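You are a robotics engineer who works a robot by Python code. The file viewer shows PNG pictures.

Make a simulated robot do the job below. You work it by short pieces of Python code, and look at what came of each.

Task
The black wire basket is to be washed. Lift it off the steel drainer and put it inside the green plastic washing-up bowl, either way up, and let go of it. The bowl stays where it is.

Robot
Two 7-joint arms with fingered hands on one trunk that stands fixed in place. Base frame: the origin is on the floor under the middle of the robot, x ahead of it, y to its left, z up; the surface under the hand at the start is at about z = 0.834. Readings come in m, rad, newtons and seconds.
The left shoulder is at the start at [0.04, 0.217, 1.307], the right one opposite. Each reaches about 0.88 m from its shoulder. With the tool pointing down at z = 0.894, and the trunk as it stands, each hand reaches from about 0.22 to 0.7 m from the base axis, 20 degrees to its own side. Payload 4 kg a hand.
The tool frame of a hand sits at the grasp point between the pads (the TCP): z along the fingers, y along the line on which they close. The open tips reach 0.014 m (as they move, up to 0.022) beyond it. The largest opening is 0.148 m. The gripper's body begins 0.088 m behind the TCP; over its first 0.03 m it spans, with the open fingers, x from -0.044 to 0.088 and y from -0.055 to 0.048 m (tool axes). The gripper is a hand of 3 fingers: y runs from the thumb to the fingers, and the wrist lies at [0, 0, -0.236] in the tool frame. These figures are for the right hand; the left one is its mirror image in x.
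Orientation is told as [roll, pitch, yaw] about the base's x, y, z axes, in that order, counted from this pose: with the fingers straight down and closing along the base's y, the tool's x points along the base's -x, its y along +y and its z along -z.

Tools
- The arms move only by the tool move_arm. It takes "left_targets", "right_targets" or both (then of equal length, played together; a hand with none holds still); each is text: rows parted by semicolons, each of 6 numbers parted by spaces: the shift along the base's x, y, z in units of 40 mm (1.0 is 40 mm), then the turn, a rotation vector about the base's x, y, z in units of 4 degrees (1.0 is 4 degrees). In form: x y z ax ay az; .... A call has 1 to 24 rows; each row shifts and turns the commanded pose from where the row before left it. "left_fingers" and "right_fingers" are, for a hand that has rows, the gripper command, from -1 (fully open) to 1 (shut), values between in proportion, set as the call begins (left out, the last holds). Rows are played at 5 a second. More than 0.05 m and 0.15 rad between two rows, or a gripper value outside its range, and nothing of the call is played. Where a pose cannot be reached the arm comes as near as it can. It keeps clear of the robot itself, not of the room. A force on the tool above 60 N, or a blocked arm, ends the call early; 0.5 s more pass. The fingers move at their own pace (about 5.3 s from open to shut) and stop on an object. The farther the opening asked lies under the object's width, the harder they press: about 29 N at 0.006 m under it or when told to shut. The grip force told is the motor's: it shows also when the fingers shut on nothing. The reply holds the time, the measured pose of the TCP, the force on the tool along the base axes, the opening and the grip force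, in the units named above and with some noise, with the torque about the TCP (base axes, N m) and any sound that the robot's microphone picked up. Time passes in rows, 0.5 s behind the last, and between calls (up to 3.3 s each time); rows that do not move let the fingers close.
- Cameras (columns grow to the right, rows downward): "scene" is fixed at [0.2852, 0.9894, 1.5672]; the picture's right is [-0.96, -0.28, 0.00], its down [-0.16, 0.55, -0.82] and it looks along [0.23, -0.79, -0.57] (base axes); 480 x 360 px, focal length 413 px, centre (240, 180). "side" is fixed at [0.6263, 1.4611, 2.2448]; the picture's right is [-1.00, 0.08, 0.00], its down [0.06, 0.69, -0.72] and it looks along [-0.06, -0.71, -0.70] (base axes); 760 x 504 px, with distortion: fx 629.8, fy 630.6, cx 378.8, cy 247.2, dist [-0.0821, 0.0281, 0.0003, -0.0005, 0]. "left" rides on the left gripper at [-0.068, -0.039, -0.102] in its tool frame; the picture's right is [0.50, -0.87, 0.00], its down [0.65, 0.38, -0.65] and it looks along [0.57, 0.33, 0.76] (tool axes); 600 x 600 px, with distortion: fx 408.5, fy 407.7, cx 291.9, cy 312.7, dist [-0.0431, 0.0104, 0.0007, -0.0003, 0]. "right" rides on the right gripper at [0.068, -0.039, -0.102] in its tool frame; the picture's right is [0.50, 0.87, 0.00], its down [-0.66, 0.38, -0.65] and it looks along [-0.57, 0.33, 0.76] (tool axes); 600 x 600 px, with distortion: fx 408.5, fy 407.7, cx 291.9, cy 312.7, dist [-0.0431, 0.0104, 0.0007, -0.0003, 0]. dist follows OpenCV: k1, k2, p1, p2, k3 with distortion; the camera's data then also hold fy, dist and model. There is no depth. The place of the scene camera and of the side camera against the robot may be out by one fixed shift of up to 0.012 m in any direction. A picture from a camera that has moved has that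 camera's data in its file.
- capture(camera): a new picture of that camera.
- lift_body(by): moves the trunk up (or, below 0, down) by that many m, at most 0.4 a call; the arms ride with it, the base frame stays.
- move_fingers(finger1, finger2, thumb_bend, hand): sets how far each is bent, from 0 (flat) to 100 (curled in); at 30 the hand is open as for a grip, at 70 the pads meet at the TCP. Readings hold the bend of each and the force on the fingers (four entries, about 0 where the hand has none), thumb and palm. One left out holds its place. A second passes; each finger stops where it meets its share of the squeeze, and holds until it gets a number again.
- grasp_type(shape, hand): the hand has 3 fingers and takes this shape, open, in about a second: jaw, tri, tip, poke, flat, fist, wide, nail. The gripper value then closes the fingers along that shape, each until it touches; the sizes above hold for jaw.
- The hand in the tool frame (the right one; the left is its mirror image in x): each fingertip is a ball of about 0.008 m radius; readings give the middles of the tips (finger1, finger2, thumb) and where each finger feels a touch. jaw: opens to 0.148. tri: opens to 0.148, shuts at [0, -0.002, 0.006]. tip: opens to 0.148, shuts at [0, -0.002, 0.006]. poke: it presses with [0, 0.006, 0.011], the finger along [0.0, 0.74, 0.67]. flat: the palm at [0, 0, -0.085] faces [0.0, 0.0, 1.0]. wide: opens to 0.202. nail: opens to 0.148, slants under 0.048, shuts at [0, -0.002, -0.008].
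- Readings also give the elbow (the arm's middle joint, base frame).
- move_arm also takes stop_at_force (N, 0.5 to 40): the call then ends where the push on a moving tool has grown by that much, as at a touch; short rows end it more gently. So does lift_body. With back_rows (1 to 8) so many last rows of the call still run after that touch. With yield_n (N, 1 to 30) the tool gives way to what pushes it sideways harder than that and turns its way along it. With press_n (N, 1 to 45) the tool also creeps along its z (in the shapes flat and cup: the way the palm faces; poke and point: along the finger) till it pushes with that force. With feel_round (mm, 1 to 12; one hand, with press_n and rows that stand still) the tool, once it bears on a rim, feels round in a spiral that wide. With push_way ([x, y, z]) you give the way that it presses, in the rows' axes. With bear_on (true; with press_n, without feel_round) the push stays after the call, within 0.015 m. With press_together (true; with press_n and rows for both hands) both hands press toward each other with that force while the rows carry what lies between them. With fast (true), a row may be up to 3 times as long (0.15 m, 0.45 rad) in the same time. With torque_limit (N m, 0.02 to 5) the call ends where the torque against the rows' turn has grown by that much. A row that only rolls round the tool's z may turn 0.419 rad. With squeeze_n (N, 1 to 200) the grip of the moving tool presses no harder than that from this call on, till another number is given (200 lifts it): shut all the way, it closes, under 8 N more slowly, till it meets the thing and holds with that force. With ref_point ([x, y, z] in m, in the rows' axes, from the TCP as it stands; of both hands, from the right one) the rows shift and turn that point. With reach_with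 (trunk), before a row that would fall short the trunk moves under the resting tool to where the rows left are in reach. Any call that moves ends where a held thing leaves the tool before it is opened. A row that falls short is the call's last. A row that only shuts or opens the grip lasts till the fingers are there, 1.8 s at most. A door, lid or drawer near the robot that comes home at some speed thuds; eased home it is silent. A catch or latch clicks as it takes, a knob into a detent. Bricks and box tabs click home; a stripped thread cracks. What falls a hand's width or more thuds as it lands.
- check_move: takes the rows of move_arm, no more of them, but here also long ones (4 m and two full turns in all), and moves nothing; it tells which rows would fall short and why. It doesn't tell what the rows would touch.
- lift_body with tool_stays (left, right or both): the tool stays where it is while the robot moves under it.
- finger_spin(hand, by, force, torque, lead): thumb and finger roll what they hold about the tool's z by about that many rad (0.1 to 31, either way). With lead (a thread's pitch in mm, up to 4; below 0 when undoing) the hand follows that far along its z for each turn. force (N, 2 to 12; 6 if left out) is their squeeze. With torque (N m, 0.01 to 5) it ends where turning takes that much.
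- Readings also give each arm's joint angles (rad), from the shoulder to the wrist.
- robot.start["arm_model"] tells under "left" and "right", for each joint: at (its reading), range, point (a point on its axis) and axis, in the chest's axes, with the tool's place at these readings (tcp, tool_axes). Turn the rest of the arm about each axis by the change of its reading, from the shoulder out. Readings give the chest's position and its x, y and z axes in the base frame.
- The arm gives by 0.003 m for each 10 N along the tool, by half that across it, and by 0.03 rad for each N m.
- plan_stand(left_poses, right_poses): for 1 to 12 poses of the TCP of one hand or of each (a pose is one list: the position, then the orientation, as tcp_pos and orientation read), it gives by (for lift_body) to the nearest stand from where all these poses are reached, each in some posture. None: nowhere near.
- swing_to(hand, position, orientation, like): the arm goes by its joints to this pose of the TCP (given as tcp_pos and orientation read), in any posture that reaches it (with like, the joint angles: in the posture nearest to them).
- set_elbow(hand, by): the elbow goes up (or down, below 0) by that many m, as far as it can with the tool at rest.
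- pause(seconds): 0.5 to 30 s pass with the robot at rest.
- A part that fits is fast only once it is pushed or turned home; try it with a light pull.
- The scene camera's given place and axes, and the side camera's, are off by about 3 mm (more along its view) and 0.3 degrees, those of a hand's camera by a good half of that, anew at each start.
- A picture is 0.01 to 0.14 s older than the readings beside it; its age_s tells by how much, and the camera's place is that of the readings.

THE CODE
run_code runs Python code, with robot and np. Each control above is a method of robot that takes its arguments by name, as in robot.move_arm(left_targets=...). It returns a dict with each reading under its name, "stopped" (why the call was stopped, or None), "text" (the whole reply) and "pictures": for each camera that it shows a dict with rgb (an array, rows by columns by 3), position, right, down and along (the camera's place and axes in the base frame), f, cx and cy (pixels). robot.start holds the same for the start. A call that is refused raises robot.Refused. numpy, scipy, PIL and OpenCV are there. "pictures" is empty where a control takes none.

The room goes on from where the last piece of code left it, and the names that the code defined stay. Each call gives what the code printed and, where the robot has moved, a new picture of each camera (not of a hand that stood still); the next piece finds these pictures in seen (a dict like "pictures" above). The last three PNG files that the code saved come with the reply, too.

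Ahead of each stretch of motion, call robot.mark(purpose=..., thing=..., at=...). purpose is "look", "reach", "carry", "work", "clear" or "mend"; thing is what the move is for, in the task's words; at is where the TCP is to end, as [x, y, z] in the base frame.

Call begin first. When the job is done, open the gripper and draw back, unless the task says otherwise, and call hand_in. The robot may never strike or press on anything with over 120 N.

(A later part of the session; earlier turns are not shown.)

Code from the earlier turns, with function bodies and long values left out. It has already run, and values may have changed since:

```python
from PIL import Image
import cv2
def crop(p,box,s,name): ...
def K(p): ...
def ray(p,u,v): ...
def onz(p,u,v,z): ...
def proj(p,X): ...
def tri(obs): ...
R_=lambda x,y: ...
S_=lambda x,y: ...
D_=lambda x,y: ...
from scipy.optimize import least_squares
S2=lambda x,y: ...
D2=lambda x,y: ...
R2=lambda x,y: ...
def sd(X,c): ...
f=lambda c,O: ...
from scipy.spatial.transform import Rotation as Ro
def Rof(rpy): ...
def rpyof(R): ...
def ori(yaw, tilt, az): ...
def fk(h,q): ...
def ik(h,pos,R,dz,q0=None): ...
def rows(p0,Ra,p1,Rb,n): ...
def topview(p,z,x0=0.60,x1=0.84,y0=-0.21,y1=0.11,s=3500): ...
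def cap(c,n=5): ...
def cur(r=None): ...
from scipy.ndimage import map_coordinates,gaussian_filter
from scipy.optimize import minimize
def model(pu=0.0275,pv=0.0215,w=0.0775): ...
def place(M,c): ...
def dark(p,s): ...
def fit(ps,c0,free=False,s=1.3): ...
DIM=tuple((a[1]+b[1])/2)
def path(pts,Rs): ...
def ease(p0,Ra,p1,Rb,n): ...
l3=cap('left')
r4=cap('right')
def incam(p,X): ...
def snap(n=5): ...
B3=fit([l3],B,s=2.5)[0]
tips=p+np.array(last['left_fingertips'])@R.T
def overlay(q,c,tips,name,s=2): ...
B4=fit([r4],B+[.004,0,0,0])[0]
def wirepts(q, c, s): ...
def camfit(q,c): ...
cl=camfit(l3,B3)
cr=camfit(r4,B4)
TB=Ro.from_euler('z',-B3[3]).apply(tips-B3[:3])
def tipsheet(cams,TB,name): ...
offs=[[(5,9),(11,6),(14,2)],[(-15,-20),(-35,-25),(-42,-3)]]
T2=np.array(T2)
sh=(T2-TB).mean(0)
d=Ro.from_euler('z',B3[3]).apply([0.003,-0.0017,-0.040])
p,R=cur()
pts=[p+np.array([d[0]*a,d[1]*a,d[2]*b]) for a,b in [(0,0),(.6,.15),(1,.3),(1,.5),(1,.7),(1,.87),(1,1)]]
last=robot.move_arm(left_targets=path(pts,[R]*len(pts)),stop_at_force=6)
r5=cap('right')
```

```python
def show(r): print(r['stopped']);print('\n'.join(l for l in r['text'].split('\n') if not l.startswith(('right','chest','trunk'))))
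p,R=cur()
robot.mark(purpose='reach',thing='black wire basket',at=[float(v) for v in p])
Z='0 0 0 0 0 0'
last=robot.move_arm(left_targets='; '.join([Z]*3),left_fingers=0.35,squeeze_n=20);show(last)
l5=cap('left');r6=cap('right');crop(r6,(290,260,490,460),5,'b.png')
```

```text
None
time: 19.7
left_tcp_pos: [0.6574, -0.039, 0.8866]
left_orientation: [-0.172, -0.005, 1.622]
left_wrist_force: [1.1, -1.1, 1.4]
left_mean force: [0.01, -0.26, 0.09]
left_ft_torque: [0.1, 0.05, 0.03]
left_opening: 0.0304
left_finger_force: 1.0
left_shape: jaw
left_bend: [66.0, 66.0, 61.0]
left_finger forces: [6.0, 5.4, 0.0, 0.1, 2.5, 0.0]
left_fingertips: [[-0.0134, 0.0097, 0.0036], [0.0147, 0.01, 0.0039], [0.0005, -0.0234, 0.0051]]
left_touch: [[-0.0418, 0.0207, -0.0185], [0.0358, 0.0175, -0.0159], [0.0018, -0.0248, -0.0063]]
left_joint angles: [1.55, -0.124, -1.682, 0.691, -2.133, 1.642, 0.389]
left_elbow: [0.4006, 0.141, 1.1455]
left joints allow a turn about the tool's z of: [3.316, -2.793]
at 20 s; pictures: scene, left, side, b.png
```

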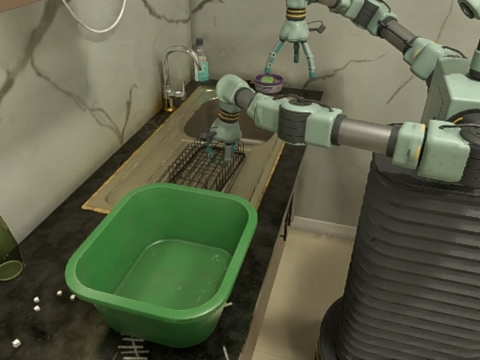

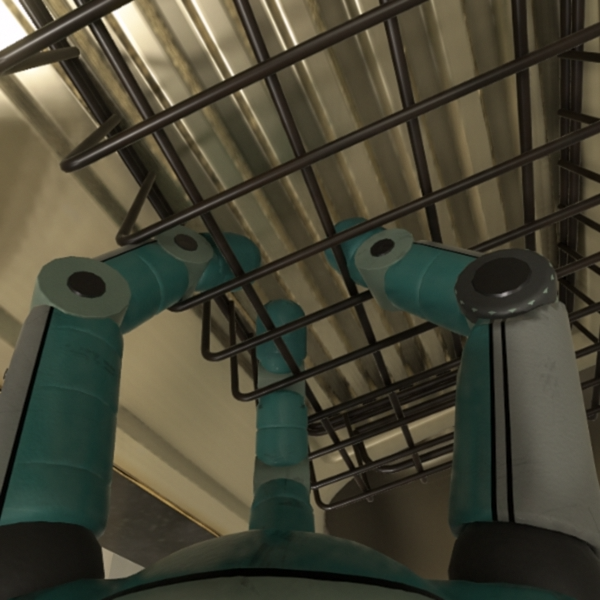

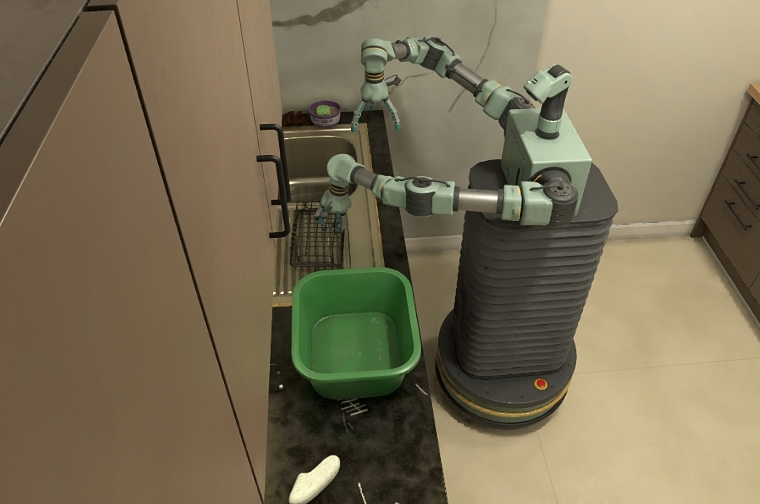

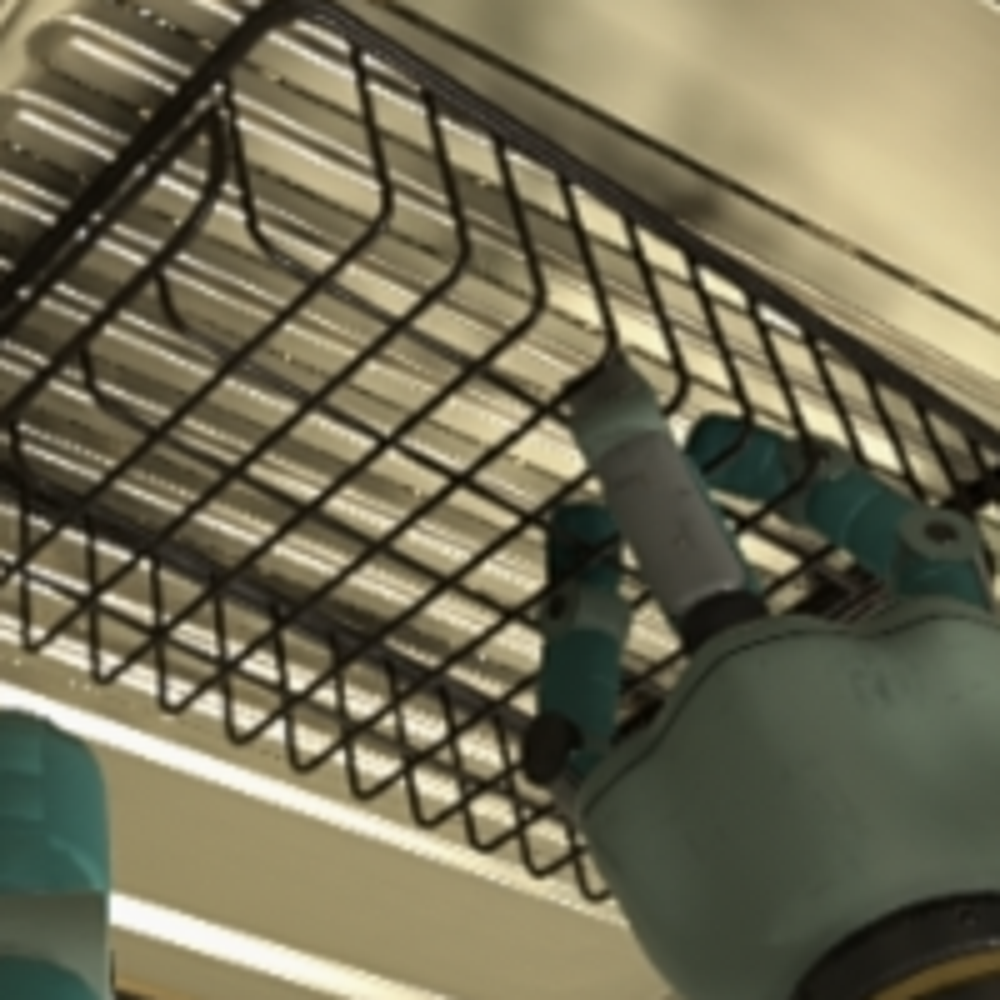

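```python
def pnp(q,obs,x0):
    X=np.array([(i*DIM[0],j*DIM[1],-.0012) for i,j,_,_ in obs]);U=np.array([o[2:] for o in obs],float)
    r=least_squares(lambda x:(proj(q,Ro.from_rotvec(x[3:]).apply(X)+x[:3])-U).ravel(),x0,x_scale=1e-3);print('res',abs(r.fun).max());return r.x
def place(M,c): return (Ro.from_euler('z',c[3]) if len(c)==4 else Ro.from_rotvec(c[3:])).apply(M)+c[:3]
def refine(qs,x0,it=2):
    for _ in range(it):
        Ms=[wirepts(q,x0,1) for q in qs]
        def f(x): return np.concatenate([((proj(q,place(np.array([m[0] for m in M]),x))-np.array([m[1] for m in M]))*np.array([m[2] for m in M])).sum(1) for q,M in zip(qs,Ms)])
        r=least_squares(f,x0,loss='soft_l1',f_scale=.3,x_scale=1e-3);x0=r.x
    print([len(M) for M in Ms],np.median(abs(r.fun)));return x0
x=pnp(l5,[(-1,3,267,68),(-1,2,302,161),(-1,1,332,241),(0,2,410,113),(0,1,427,200),(1,2,522,64),(-2,3,155,124),(-2,2,203,207)],np.array([.70,-.045,.9,0,0,.05]))
x=refine([l5],x);print(x,np.degrees(x[3:]));X5=x
p,R=cur();tips=p+np.array(last['left_fingertips'])@R.T;tch=p+np.array(last['left_touch'])@R.T
print(Ro.from_rotvec(x[3:]).inv().apply(np.vstack([tips,tch])-x[:3]));print('cam in tool',R.T@(l5['position']-p))
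overlay(l5,x,tips,'a.png')
```

```text
res 2.9231936395200364
[37] 0.28630456861113296
[ 0.6993 -0.0487  0.901  -0.0921  0.0158 -0.097 ] [-5.276   0.905  -5.5572]
[[-0.0533  0.0194 -0.0185]
 [-0.0494 -0.0083 -0.0215]
 [-0.0188  0.0101 -0.0148]
 [-0.0722  0.0432  0.0036]
 [-0.0571 -0.0324 -0.0056]
 [-0.0193  0.0076 -0.0035]]
cam in tool [-0.0676 -0.0374 -0.1035]
at 20 s; pictures: a.png
```

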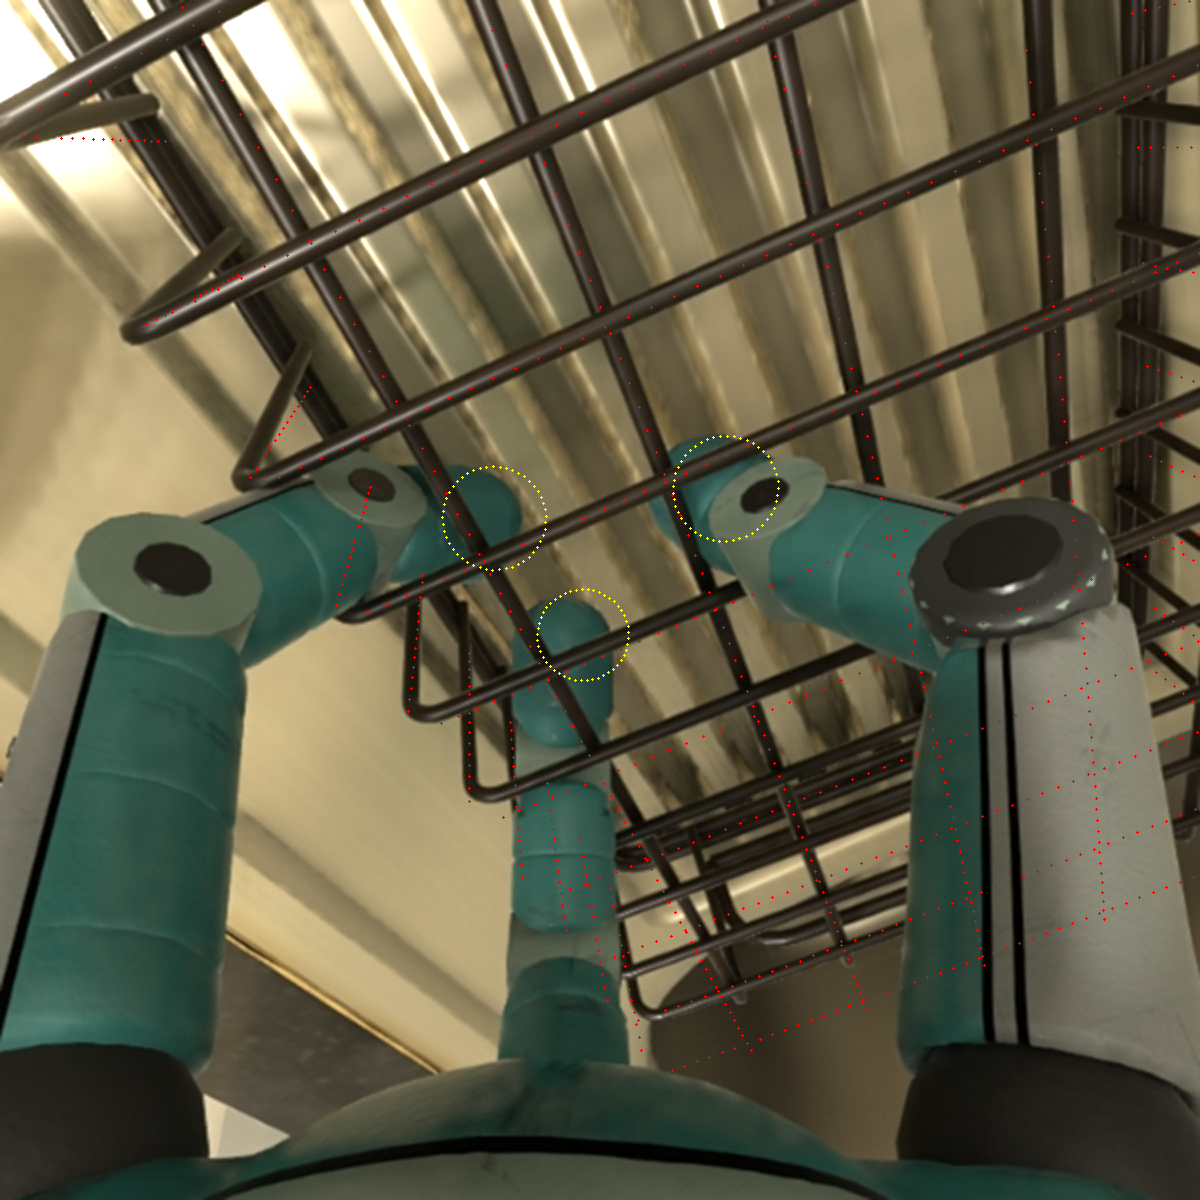

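```python
def pnp3(q,X,U,x0):
    X=np.array(X);U=np.array(U,float)
    r=least_squares(lambda x:(proj(q,place(X,x))-U).ravel(),x0,x_scale=1e-3);print('res',abs(r.fun).max());return r.x
pu,pv,w=DIM
G=lambda i,j:(i*pu,j*pv,-.0012)
O=[(G(-1,3),535,137),(G(-1,2),606,322),(G(-1,1),667,482),(G(0,2),822,226),(G(0,1),857,402),(G(1,2),1042,128),(G(1,1),1052,318),(G(-2,3),308,252),(G(-2,2),405,415),(G(-2,1),484,560),(G(-2,0),549,670),(G(-2,-1),600,757),(G(-1,-1),748,697),(G(-1,-2),775,775),
((-w,4*pv,-.057),155,103),((-w,3*pv,-.057),235,236),((-w,2*pv,-.057),305,350)]
x=pnp3(l5,[o[0] for o in O],[(o[1]/2-.5,o[2]/2-.5) for o in O],X5);print(x)
x=refine([l5],x);print(x,np.degrees(x[3:]));X5=x
overlay(l5,x,tips,'a.png')
best=min((fit([r6],np.array([x[0]+dx,x[1]+dy,.9,x[5]])) for dx in(0,.005) for dy in(-.003,.003)),key=lambda t:t[2]);print(best)
y=refine([r6],np.r_[best[0][:3],0,0,best[0][3]]);print(y,np.degrees(y[3:]))
overlay(r6,y,tips,'b.png',4);Image.open('b.png').crop((1000,950,2100,1800)).save('b.png')
print(Ro.from_rotvec(x[3:]).inv().apply(np.vstack([tips,tch])-x[:3]))
```

```text
res 4.350227036373667
[ 0.6991 -0.0492  0.8985 -0.0086 -0.0102 -0.0983]
[63] 0.5262277739769777
[ 0.6995 -0.0486  0.8988  0.0035 -0.0029 -0.0915] [ 0.2029 -0.164  -5.2435]
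(array([ 0.7038, -0.0469,  0.9008, -0.0923]), None, np.float64(-0.2167998663279139))
[122] 0.18421115667692284
[ 0.7038 -0.047   0.9011  0.0021 -0.0016 -0.0933] [ 0.1199 -0.0943 -5.3455]
[[-0.0536  0.0177 -0.0173]
 [-0.0498 -0.0101 -0.0177]
 [-0.0191  0.0086 -0.0132]
 [-0.072   0.0437  0.0027]
 [-0.0574 -0.0326  0.0006]
 [-0.0194  0.0072 -0.0017]]
at 20 s; pictures: a.png, b.png
```

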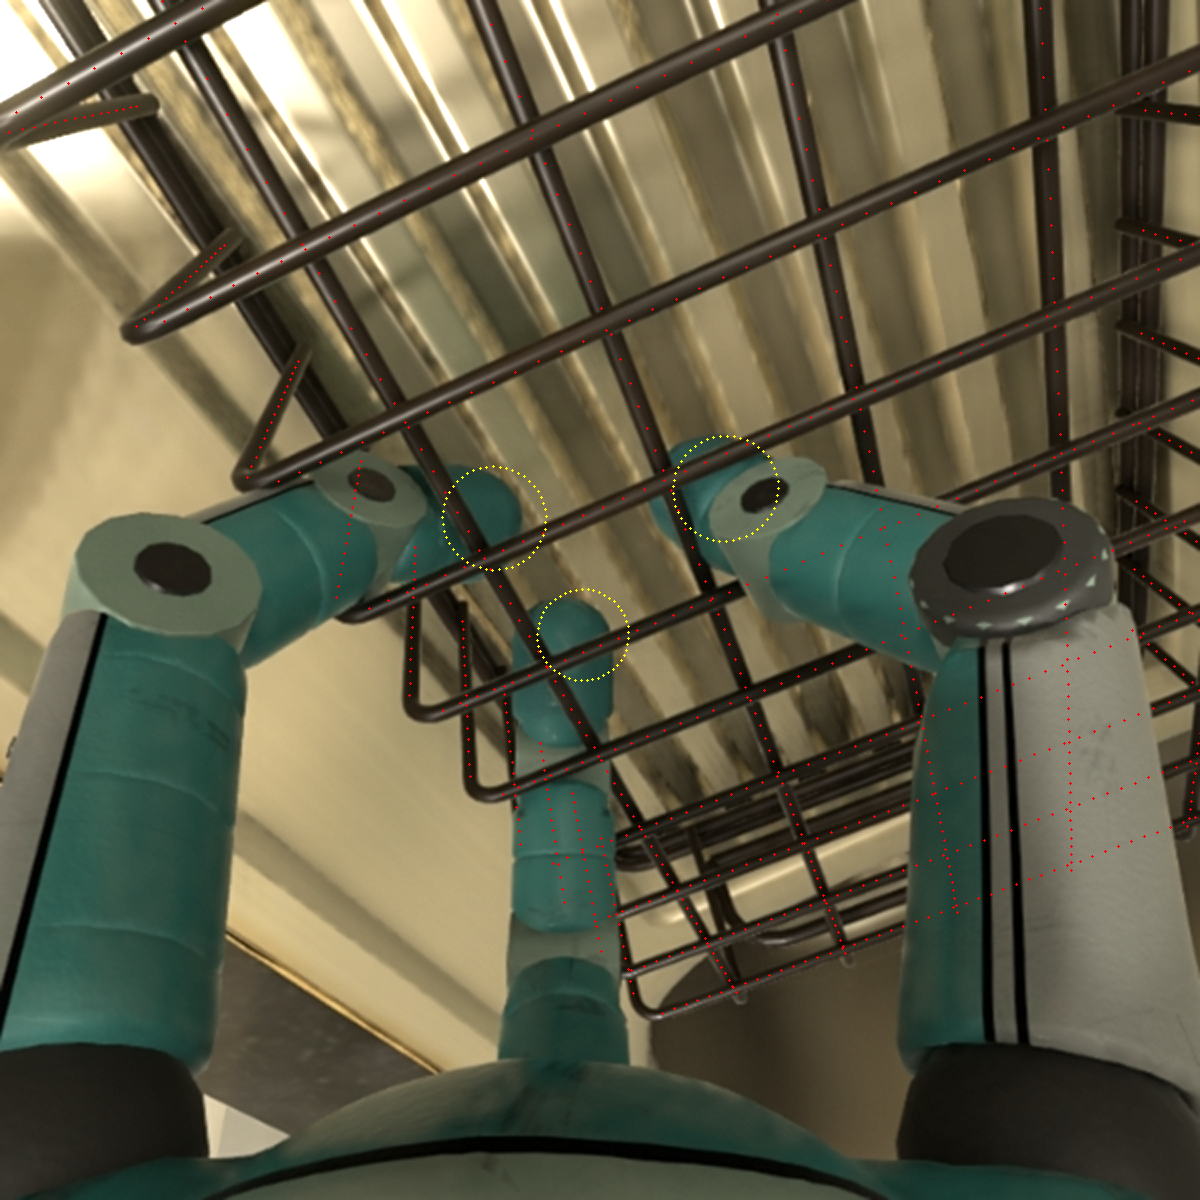

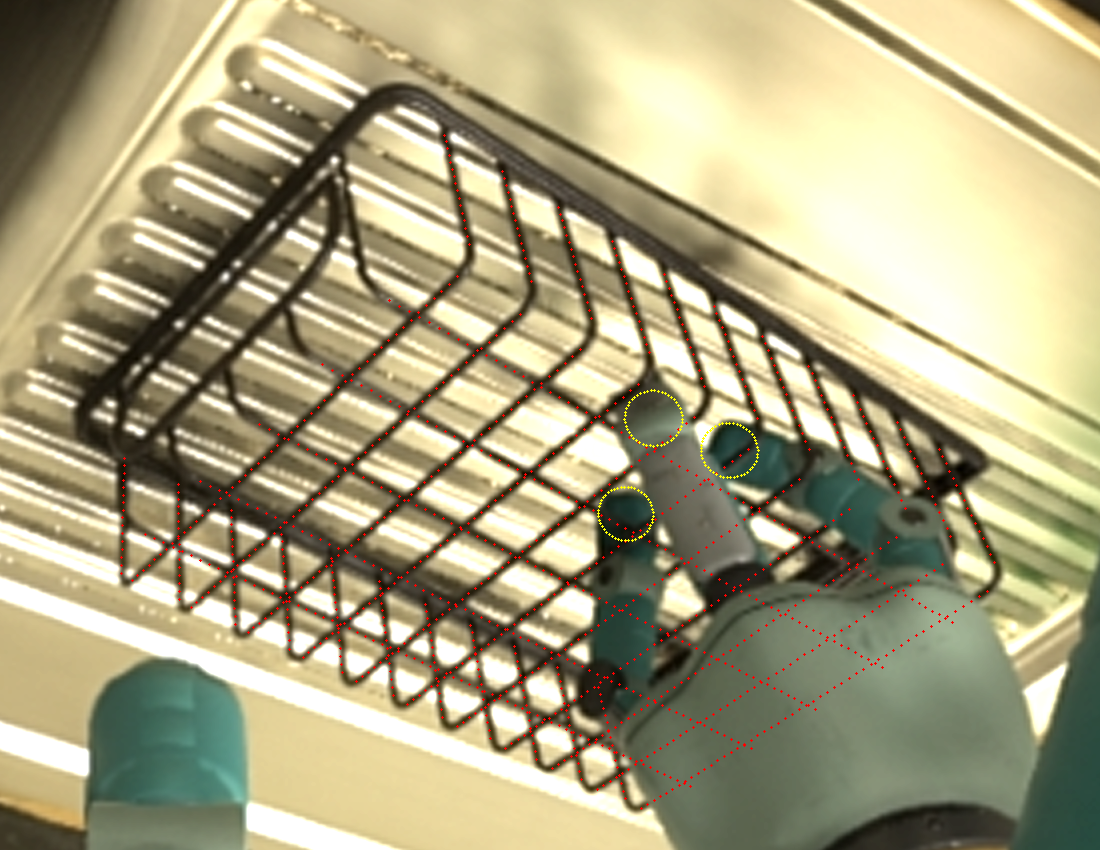

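```python
last=robot.move_fingers(thumb_bend=68,hand='left');show(last)
l6=cap('left');r7=cap('right');crop(r7,(290,260,490,460),5,'b.png')
```

```text
None
time: 20.6
left_tcp_pos: [0.6572, -0.0374, 0.8861]
left_orientation: [-0.173, -0.002, 1.623]
left_wrist_force: [1.1, -0.7, 1.6]
left_mean force: [0.97, -1.01, 1.35]
left_ft_torque: [0.09, -0.01, 0.03]
left_opening: 0.0206
left_finger_force: 7.9
left_shape: fingers
left_bend: [66.0, 65.0, 66.0]
left_finger forces: [5.1, 5.7, 0.1, 0.1, 4.8, 0.0]
left_fingertips: [[-0.014, 0.011, 0.0036], [0.0148, 0.0119, 0.0035], [0.0002, -0.0215, 0.0093]]
left_touch: [[-0.0432, 0.0212, -0.0181], [0.0359, 0.0182, -0.0149], [-0.0009, -0.0219, -0.0058]]
left_joint angles: [1.55, -0.122, -1.681, 0.693, -2.133, 1.641, 0.393]
left_elbow: [0.4006, 0.141, 1.1455]
at 21 s; pictures: scene, left, side, b.png
```

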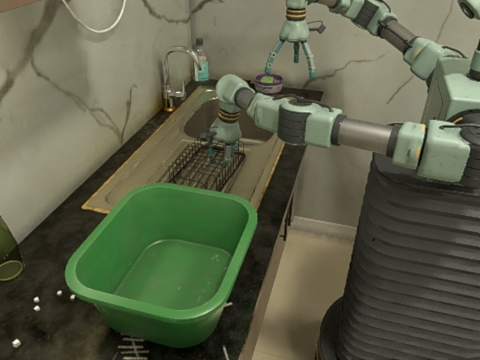

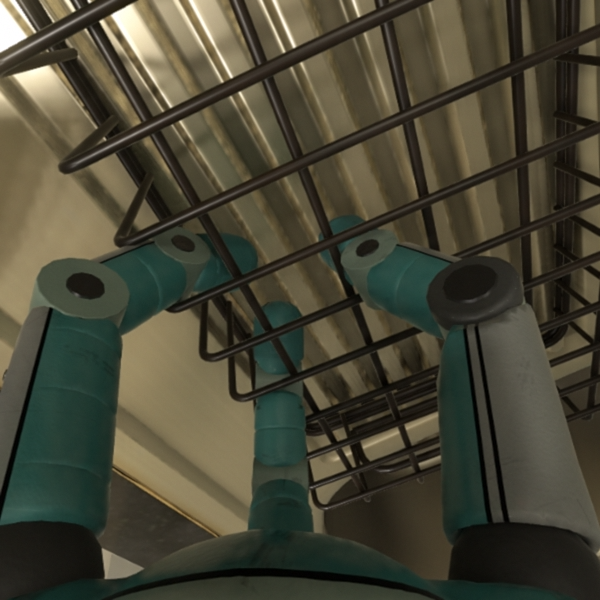

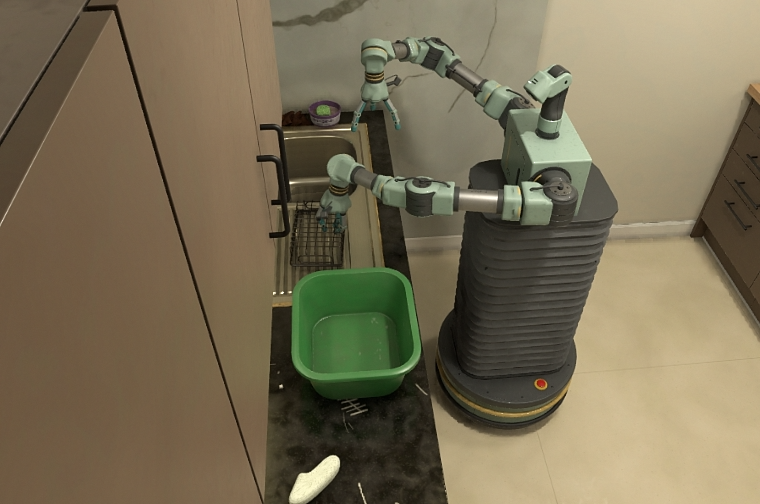

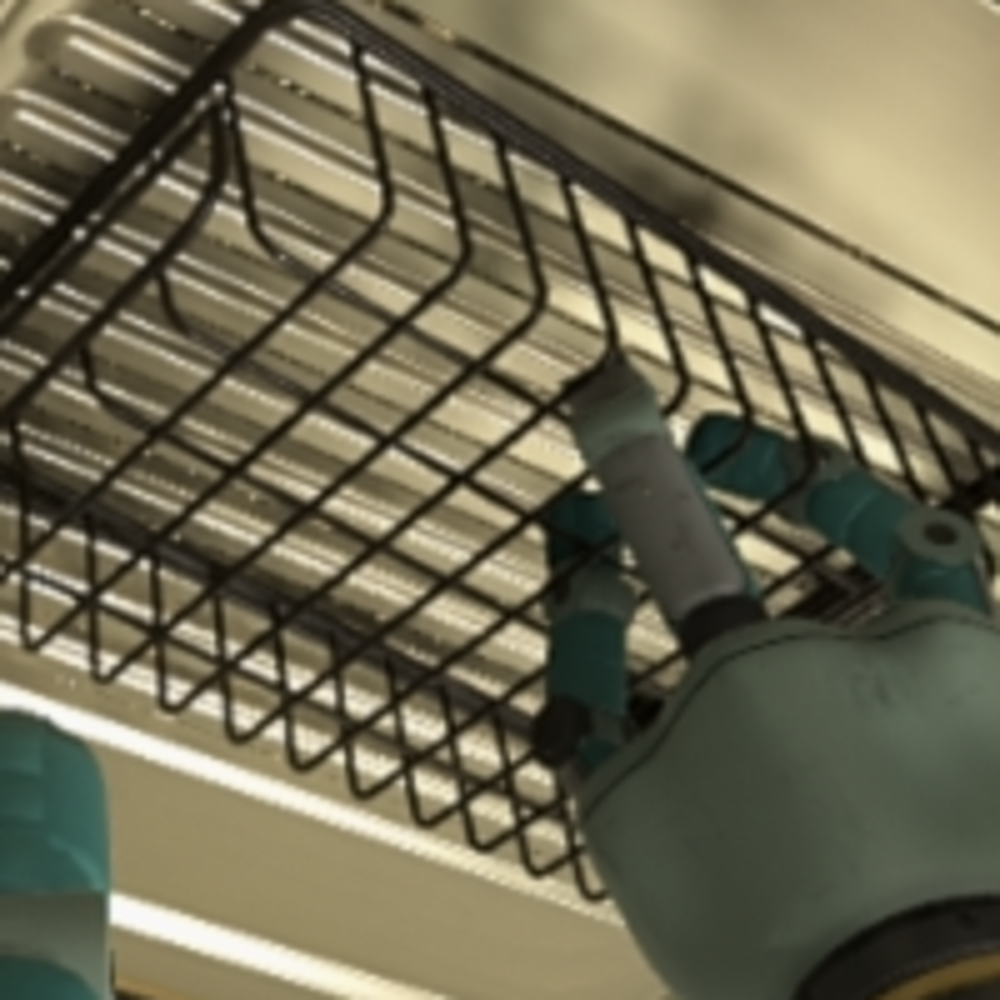

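```python
p,R=cur();pG=p.copy();RGm=R.copy()
robot.mark(purpose='carry',thing='black wire basket',at=[float(v) for v in p+[0,0,.04]])
last=robot.move_arm(left_targets=ease(p,R,p+[0,0,.04],R,5));show(last)
l7=cap('left');r8=cap('right');crop(r8,(290,270,510,490),4.5,'b.png')
x=refine([l7],X5+[0,0,.04,0,0,0],3);print(x,np.degrees(x[3:]))
p,R=cur();overlay(l7,x,p+np.array(last['left_fingertips'])@R.T,'a.png')
```

```text
None
time: 22.0
left_tcp_pos: [0.6575, -0.0397, 0.9244]
left_orientation: [-0.171, -0.002, 1.624]
left_wrist_force: [-0.5, 0.2, -3.0]
left_ft_torque: [0.04, 0.13, -0.01]
left_opening: 0.0214
left_finger_force: 11.0
left_shape: fingers
left_bend: [65.0, 64.0, 66.0]
left_finger forces: [5.0, 11.1, 0.0, 0.0, 5.1, 0.1]
left_fingertips: [[-0.014, 0.0116, 0.004], [0.0152, 0.0134, 0.0052], [0.0002, -0.0208, 0.0088]]
left_touch: [[-0.0418, 0.0226, -0.0163], [0.0365, 0.0193, -0.0145], [0.001, -0.0202, 0.0009]]
left_joint angles: [1.614, -0.127, -1.681, 0.686, -2.107, 1.703, 0.354]
left_elbow: [0.3978, 0.1407, 1.1675]
left joints allow a turn about the tool's z of: [3.316, -2.793]
[14] 0.2090180968785156
[ 0.6993 -0.0334  0.9328 -0.2023 -0.0466 -0.0886] [-11.5936  -2.6685  -5.0744]
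at 22 s; pictures: scene, left, side, b.png, a.png
```

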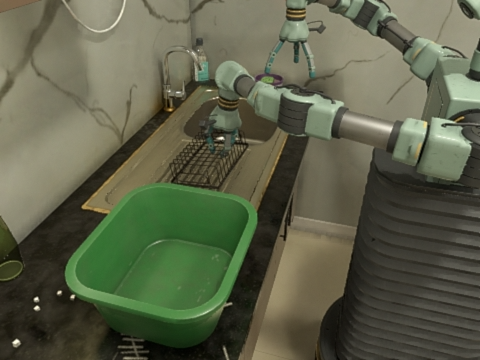

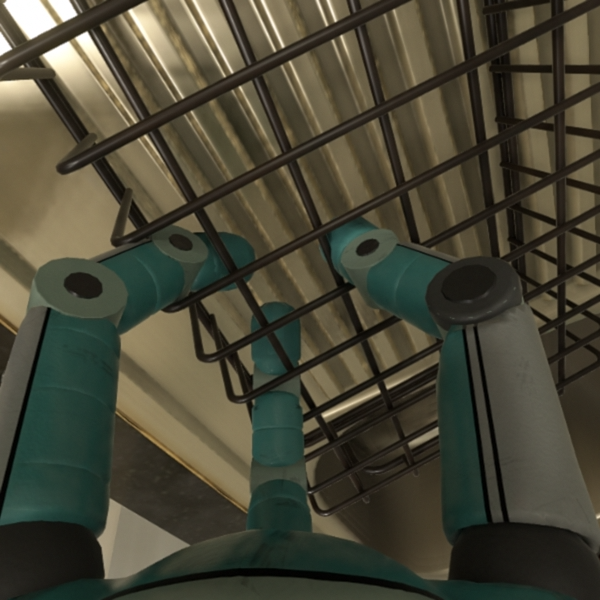

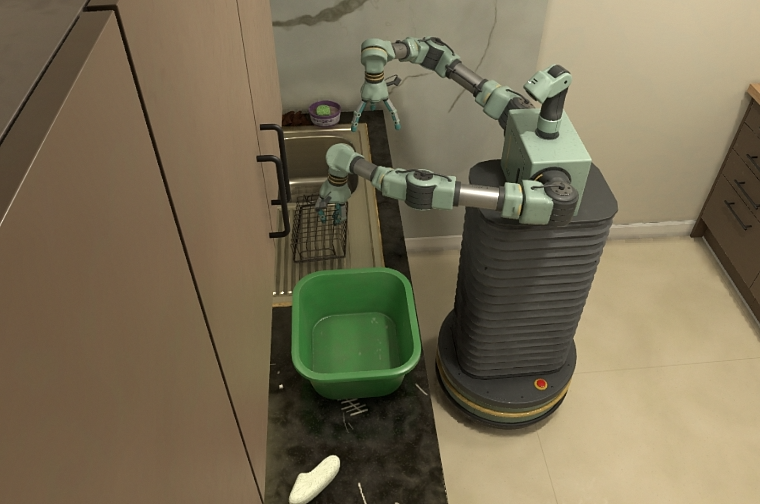

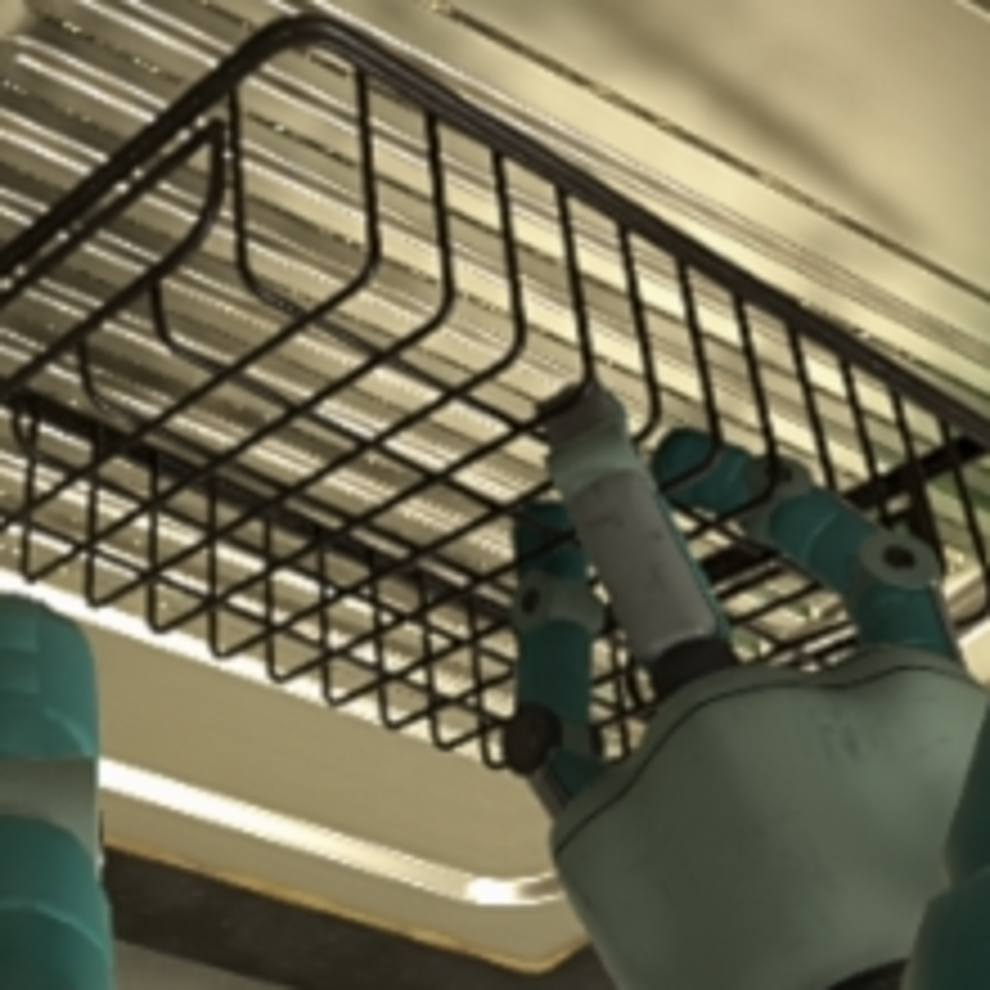

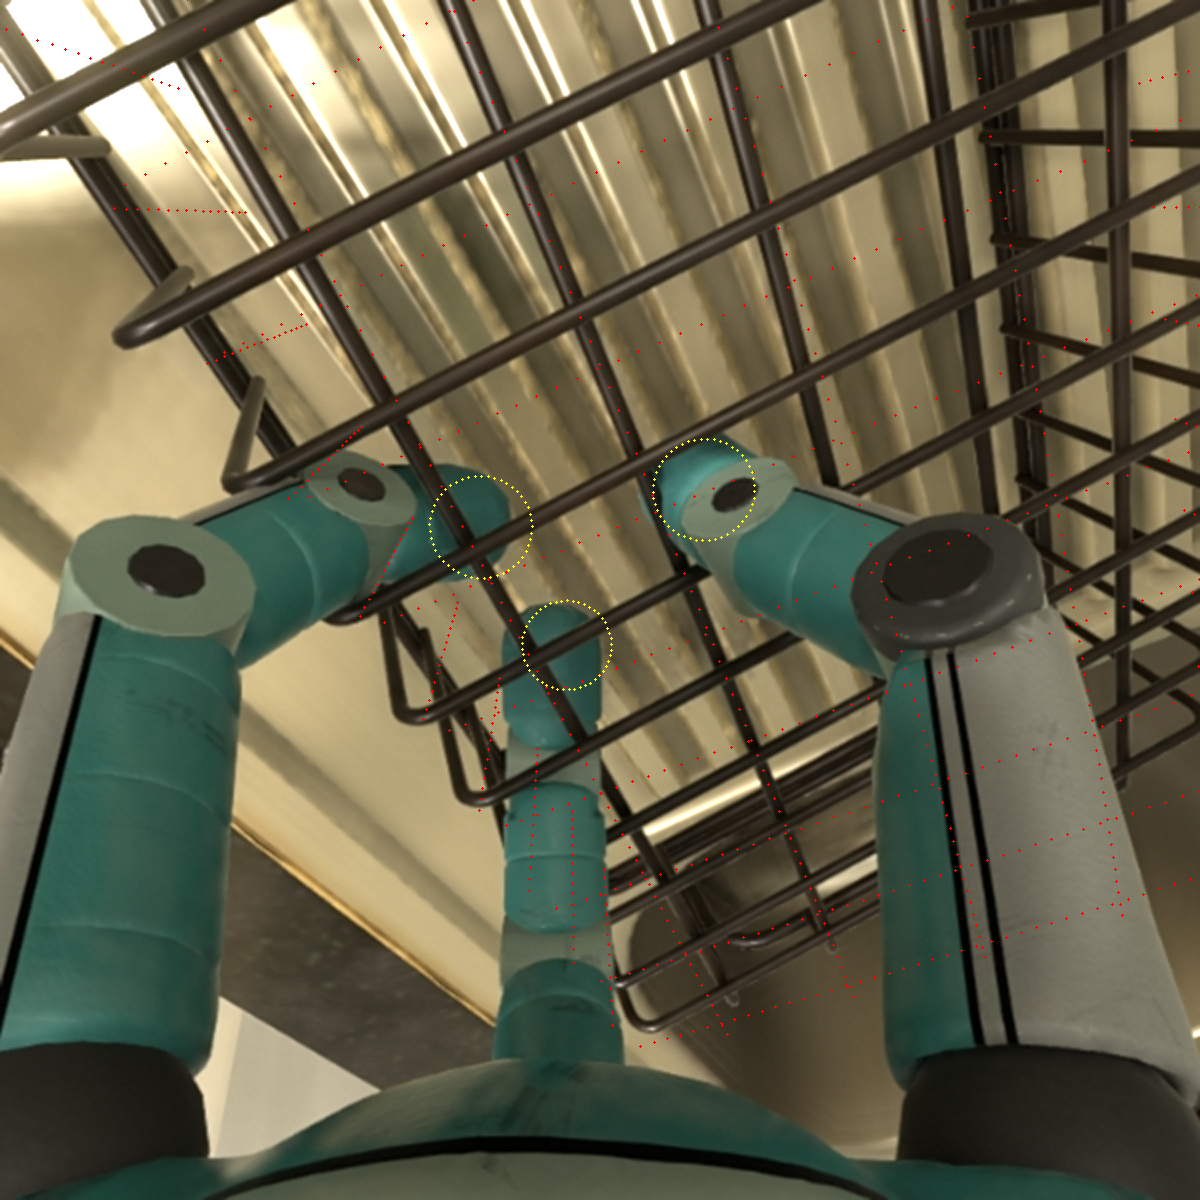

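```python
O=[(G(-1,3),508,145),(G(-1,2),579,315),(G(-1,1),640,463),(G(0,3),715,35),(G(0,2),765,218),(G(0,1),808,378),(G(1,2),945,130),(G(1,1),968,295),(G(2,2),1115,47),(G(2,1),1119,218),(G(-2,3),302,252),(G(-2,2),395,412),(G(-2,1),470,552),(G(-2,0),535,658),(G(-2,-1),586,750),(G(-1,-1),726,672),(G(-1,-2),760,757),
((-w,4*pv,-.057),105,148),((-w,3*pv,-.057),187,272),((-w,2*pv,-.057),257,382)]
x=pnp3(l7,[o[0] for o in O],[(o[1]/2-.5,o[2]/2-.5) for o in O],X5+[0,0,.04,0,0,0]);print(x)
x=refine([l7],x);print(x,np.degrees(x[3:]));X7=x
RIMC=np.array([(a*.081,b*.128,-.064) for a in(-1,1) for b in(-1,1)])
print(place(RIMC,x),place(RIMC,X5))
tips=p+np.array(last['left_fingertips'])@R.T;tch=p+np.array(last['left_touch'])@R.T
print(Ro.from_rotvec(x[3:]).inv().apply(np.vstack([tips,tch])-x[:3]))
overlay(l7,x,tips,'a.png')
print(last['pictures'].keys(), seen.keys())
for q in [last['pictures'].get('left'),seen['left'],cap('left')]:
    if q is not None: y=refine([q],x);print(y,np.degrees(y[3:]))
```

```text
res 5.12617862343194
[ 0.6979 -0.049   0.9238 -0.0313  0.1637 -0.0989]
[94] 0.4365568894755639
[ 0.6982 -0.0486  0.924  -0.0192  0.1624 -0.0921] [-1.1012  9.3053 -5.2757]
[[ 0.5967 -0.1692  0.8772]
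 [ 0.6198  0.0857  0.8704]
 [ 0.7559 -0.1843  0.8512]
 [ 0.7789  0.0706  0.8444]] [[ 0.6073 -0.1685  0.8341]
 [ 0.6307  0.0864  0.8351]
 [ 0.7686 -0.1833  0.8346]
 [ 0.792   0.0716  0.8355]]
[[-0.0525  0.0176 -0.0136]
 [-0.0495 -0.0114 -0.0155]
 [-0.0186  0.0083 -0.0076]
 [-0.0734  0.0426  0.0021]
 [-0.0583 -0.0343  0.0011]
 [-0.0216  0.007  -0.0003]]
dict_keys([]) dict_keys(['scene', 'right', 'left', 'side'])
[91] 0.37663280107440705
[ 0.6982 -0.0486  0.9239 -0.0185  0.1628 -0.0918] [-1.0591  9.3292 -5.2616]
[91] 0.4073159794897382
[ 0.6982 -0.0486  0.9239 -0.0184  0.1628 -0.0918] [-1.0563  9.3304 -5.2612]
at 22 s; pictures: a.png
```

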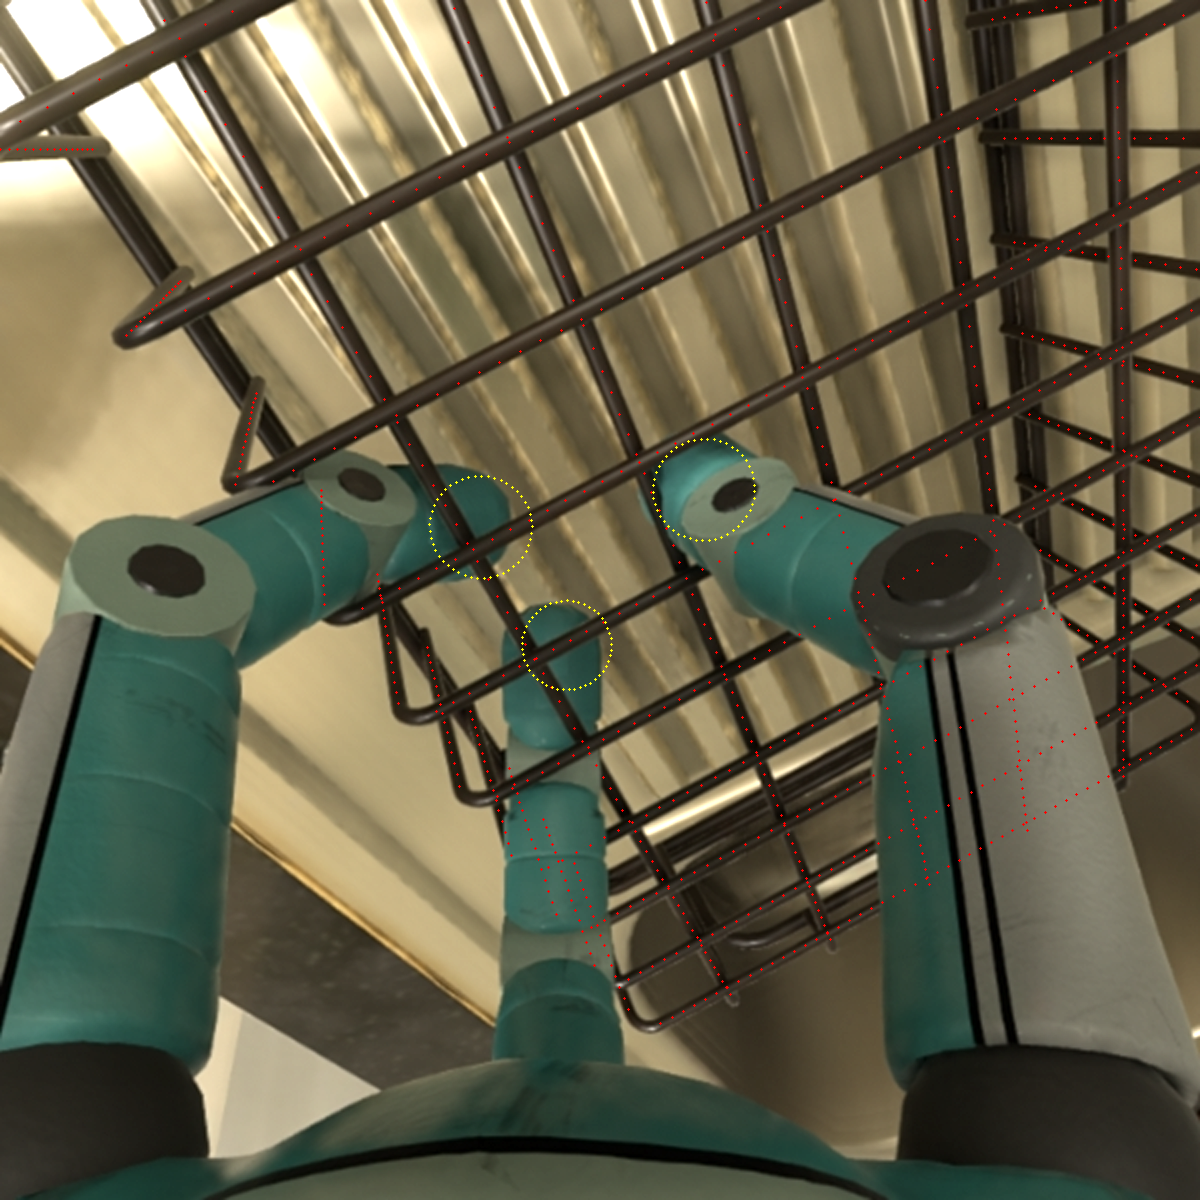

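```python
last=robot.move_fingers(thumb_bend=73,hand='left');show(last)
l8=cap('left');r9=cap('right');crop(r9,(290,270,510,490),4.5,'b.png')
def track(q,x0):
    M=model(*DIM);x0=np.array(x0)
    for s in (8,4,2.5):
        g=dark(q,s);rgb=q['rgb'].astype(int);mask=cv2.dilate(((rgb[...,1]-rgb[...,0])>3).astype(np.uint8),np.ones((9,9)))>0;g[mask]=0
        C=incam(q,place(M,x0));Mk=M[(C[:,2]>.04)&(np.abs(C[:,:2]).max(1)<.75*C[:,2])];sc=np.array([1e-3]*3+[.015]*3)
        r=minimize(lambda d:map_coordinates(g,proj(q,place(Mk,x0+d*sc))[:,::-1].T,order=1).mean(),np.zeros(6),method='Nelder-Mead',options=dict(initial_simplex=np.vstack([np.zeros(6),np.eye(6)*s/4]),xatol=.03,fatol=1e-5))
        x0=x0+r.x*sc
    return refine([q],x0)
x=track(l8,X7);print(x,np.degrees(x[3:]));X8=x
p,R=cur();tips=p+np.array(last['left_fingertips'])@R.T
print(Ro.from_rotvec(x[3:]).inv().apply(tips-x[:3]));overlay(l8,x,tips,'a.png')
```

```text
None
time: 22.9
left_tcp_pos: [0.6577, -0.0396, 0.9245]
left_orientation: [-0.171, -0.002, 1.624]
left_wrist_force: [0.1, -0.3, -3.6]
left_mean force: [-0.36, 0.17, -3.16]
left_ft_torque: [0.03, 0.1, 0.01]
left_opening: 0.0187
left_finger_force: 16.6
left_shape: fingers
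left_bend: [64.0, 63.0, 68.0]
left_finger forces: [7.3, 12.4, 0.0, 0.0, 13.8, 0.0]
left_fingertips: [[-0.0137, 0.0134, 0.0054], [0.0152, 0.0152, 0.0045], [0.0002, -0.016, 0.0083]]
left_touch: [[-0.0406, 0.0245, -0.0151], [0.0346, 0.021, -0.0152], [0.0005, -0.0153, -0.0001]]
left_joint angles: [1.614, -0.127, -1.681, 0.686, -2.107, 1.702, 0.354]
left_elbow: [0.3978, 0.1407, 1.1675]
[94] 0.4111247185042446
[ 0.6943 -0.0476  0.9236 -0.0464  0.1624 -0.0637] [-2.6576  9.305  -3.65  ]
[[-0.0492  0.0183 -0.0138]
 [-0.0477 -0.0106 -0.0145]
 [-0.019   0.0077 -0.0073]]
at 23 s; pictures: scene, left, side, b.png, a.png
```

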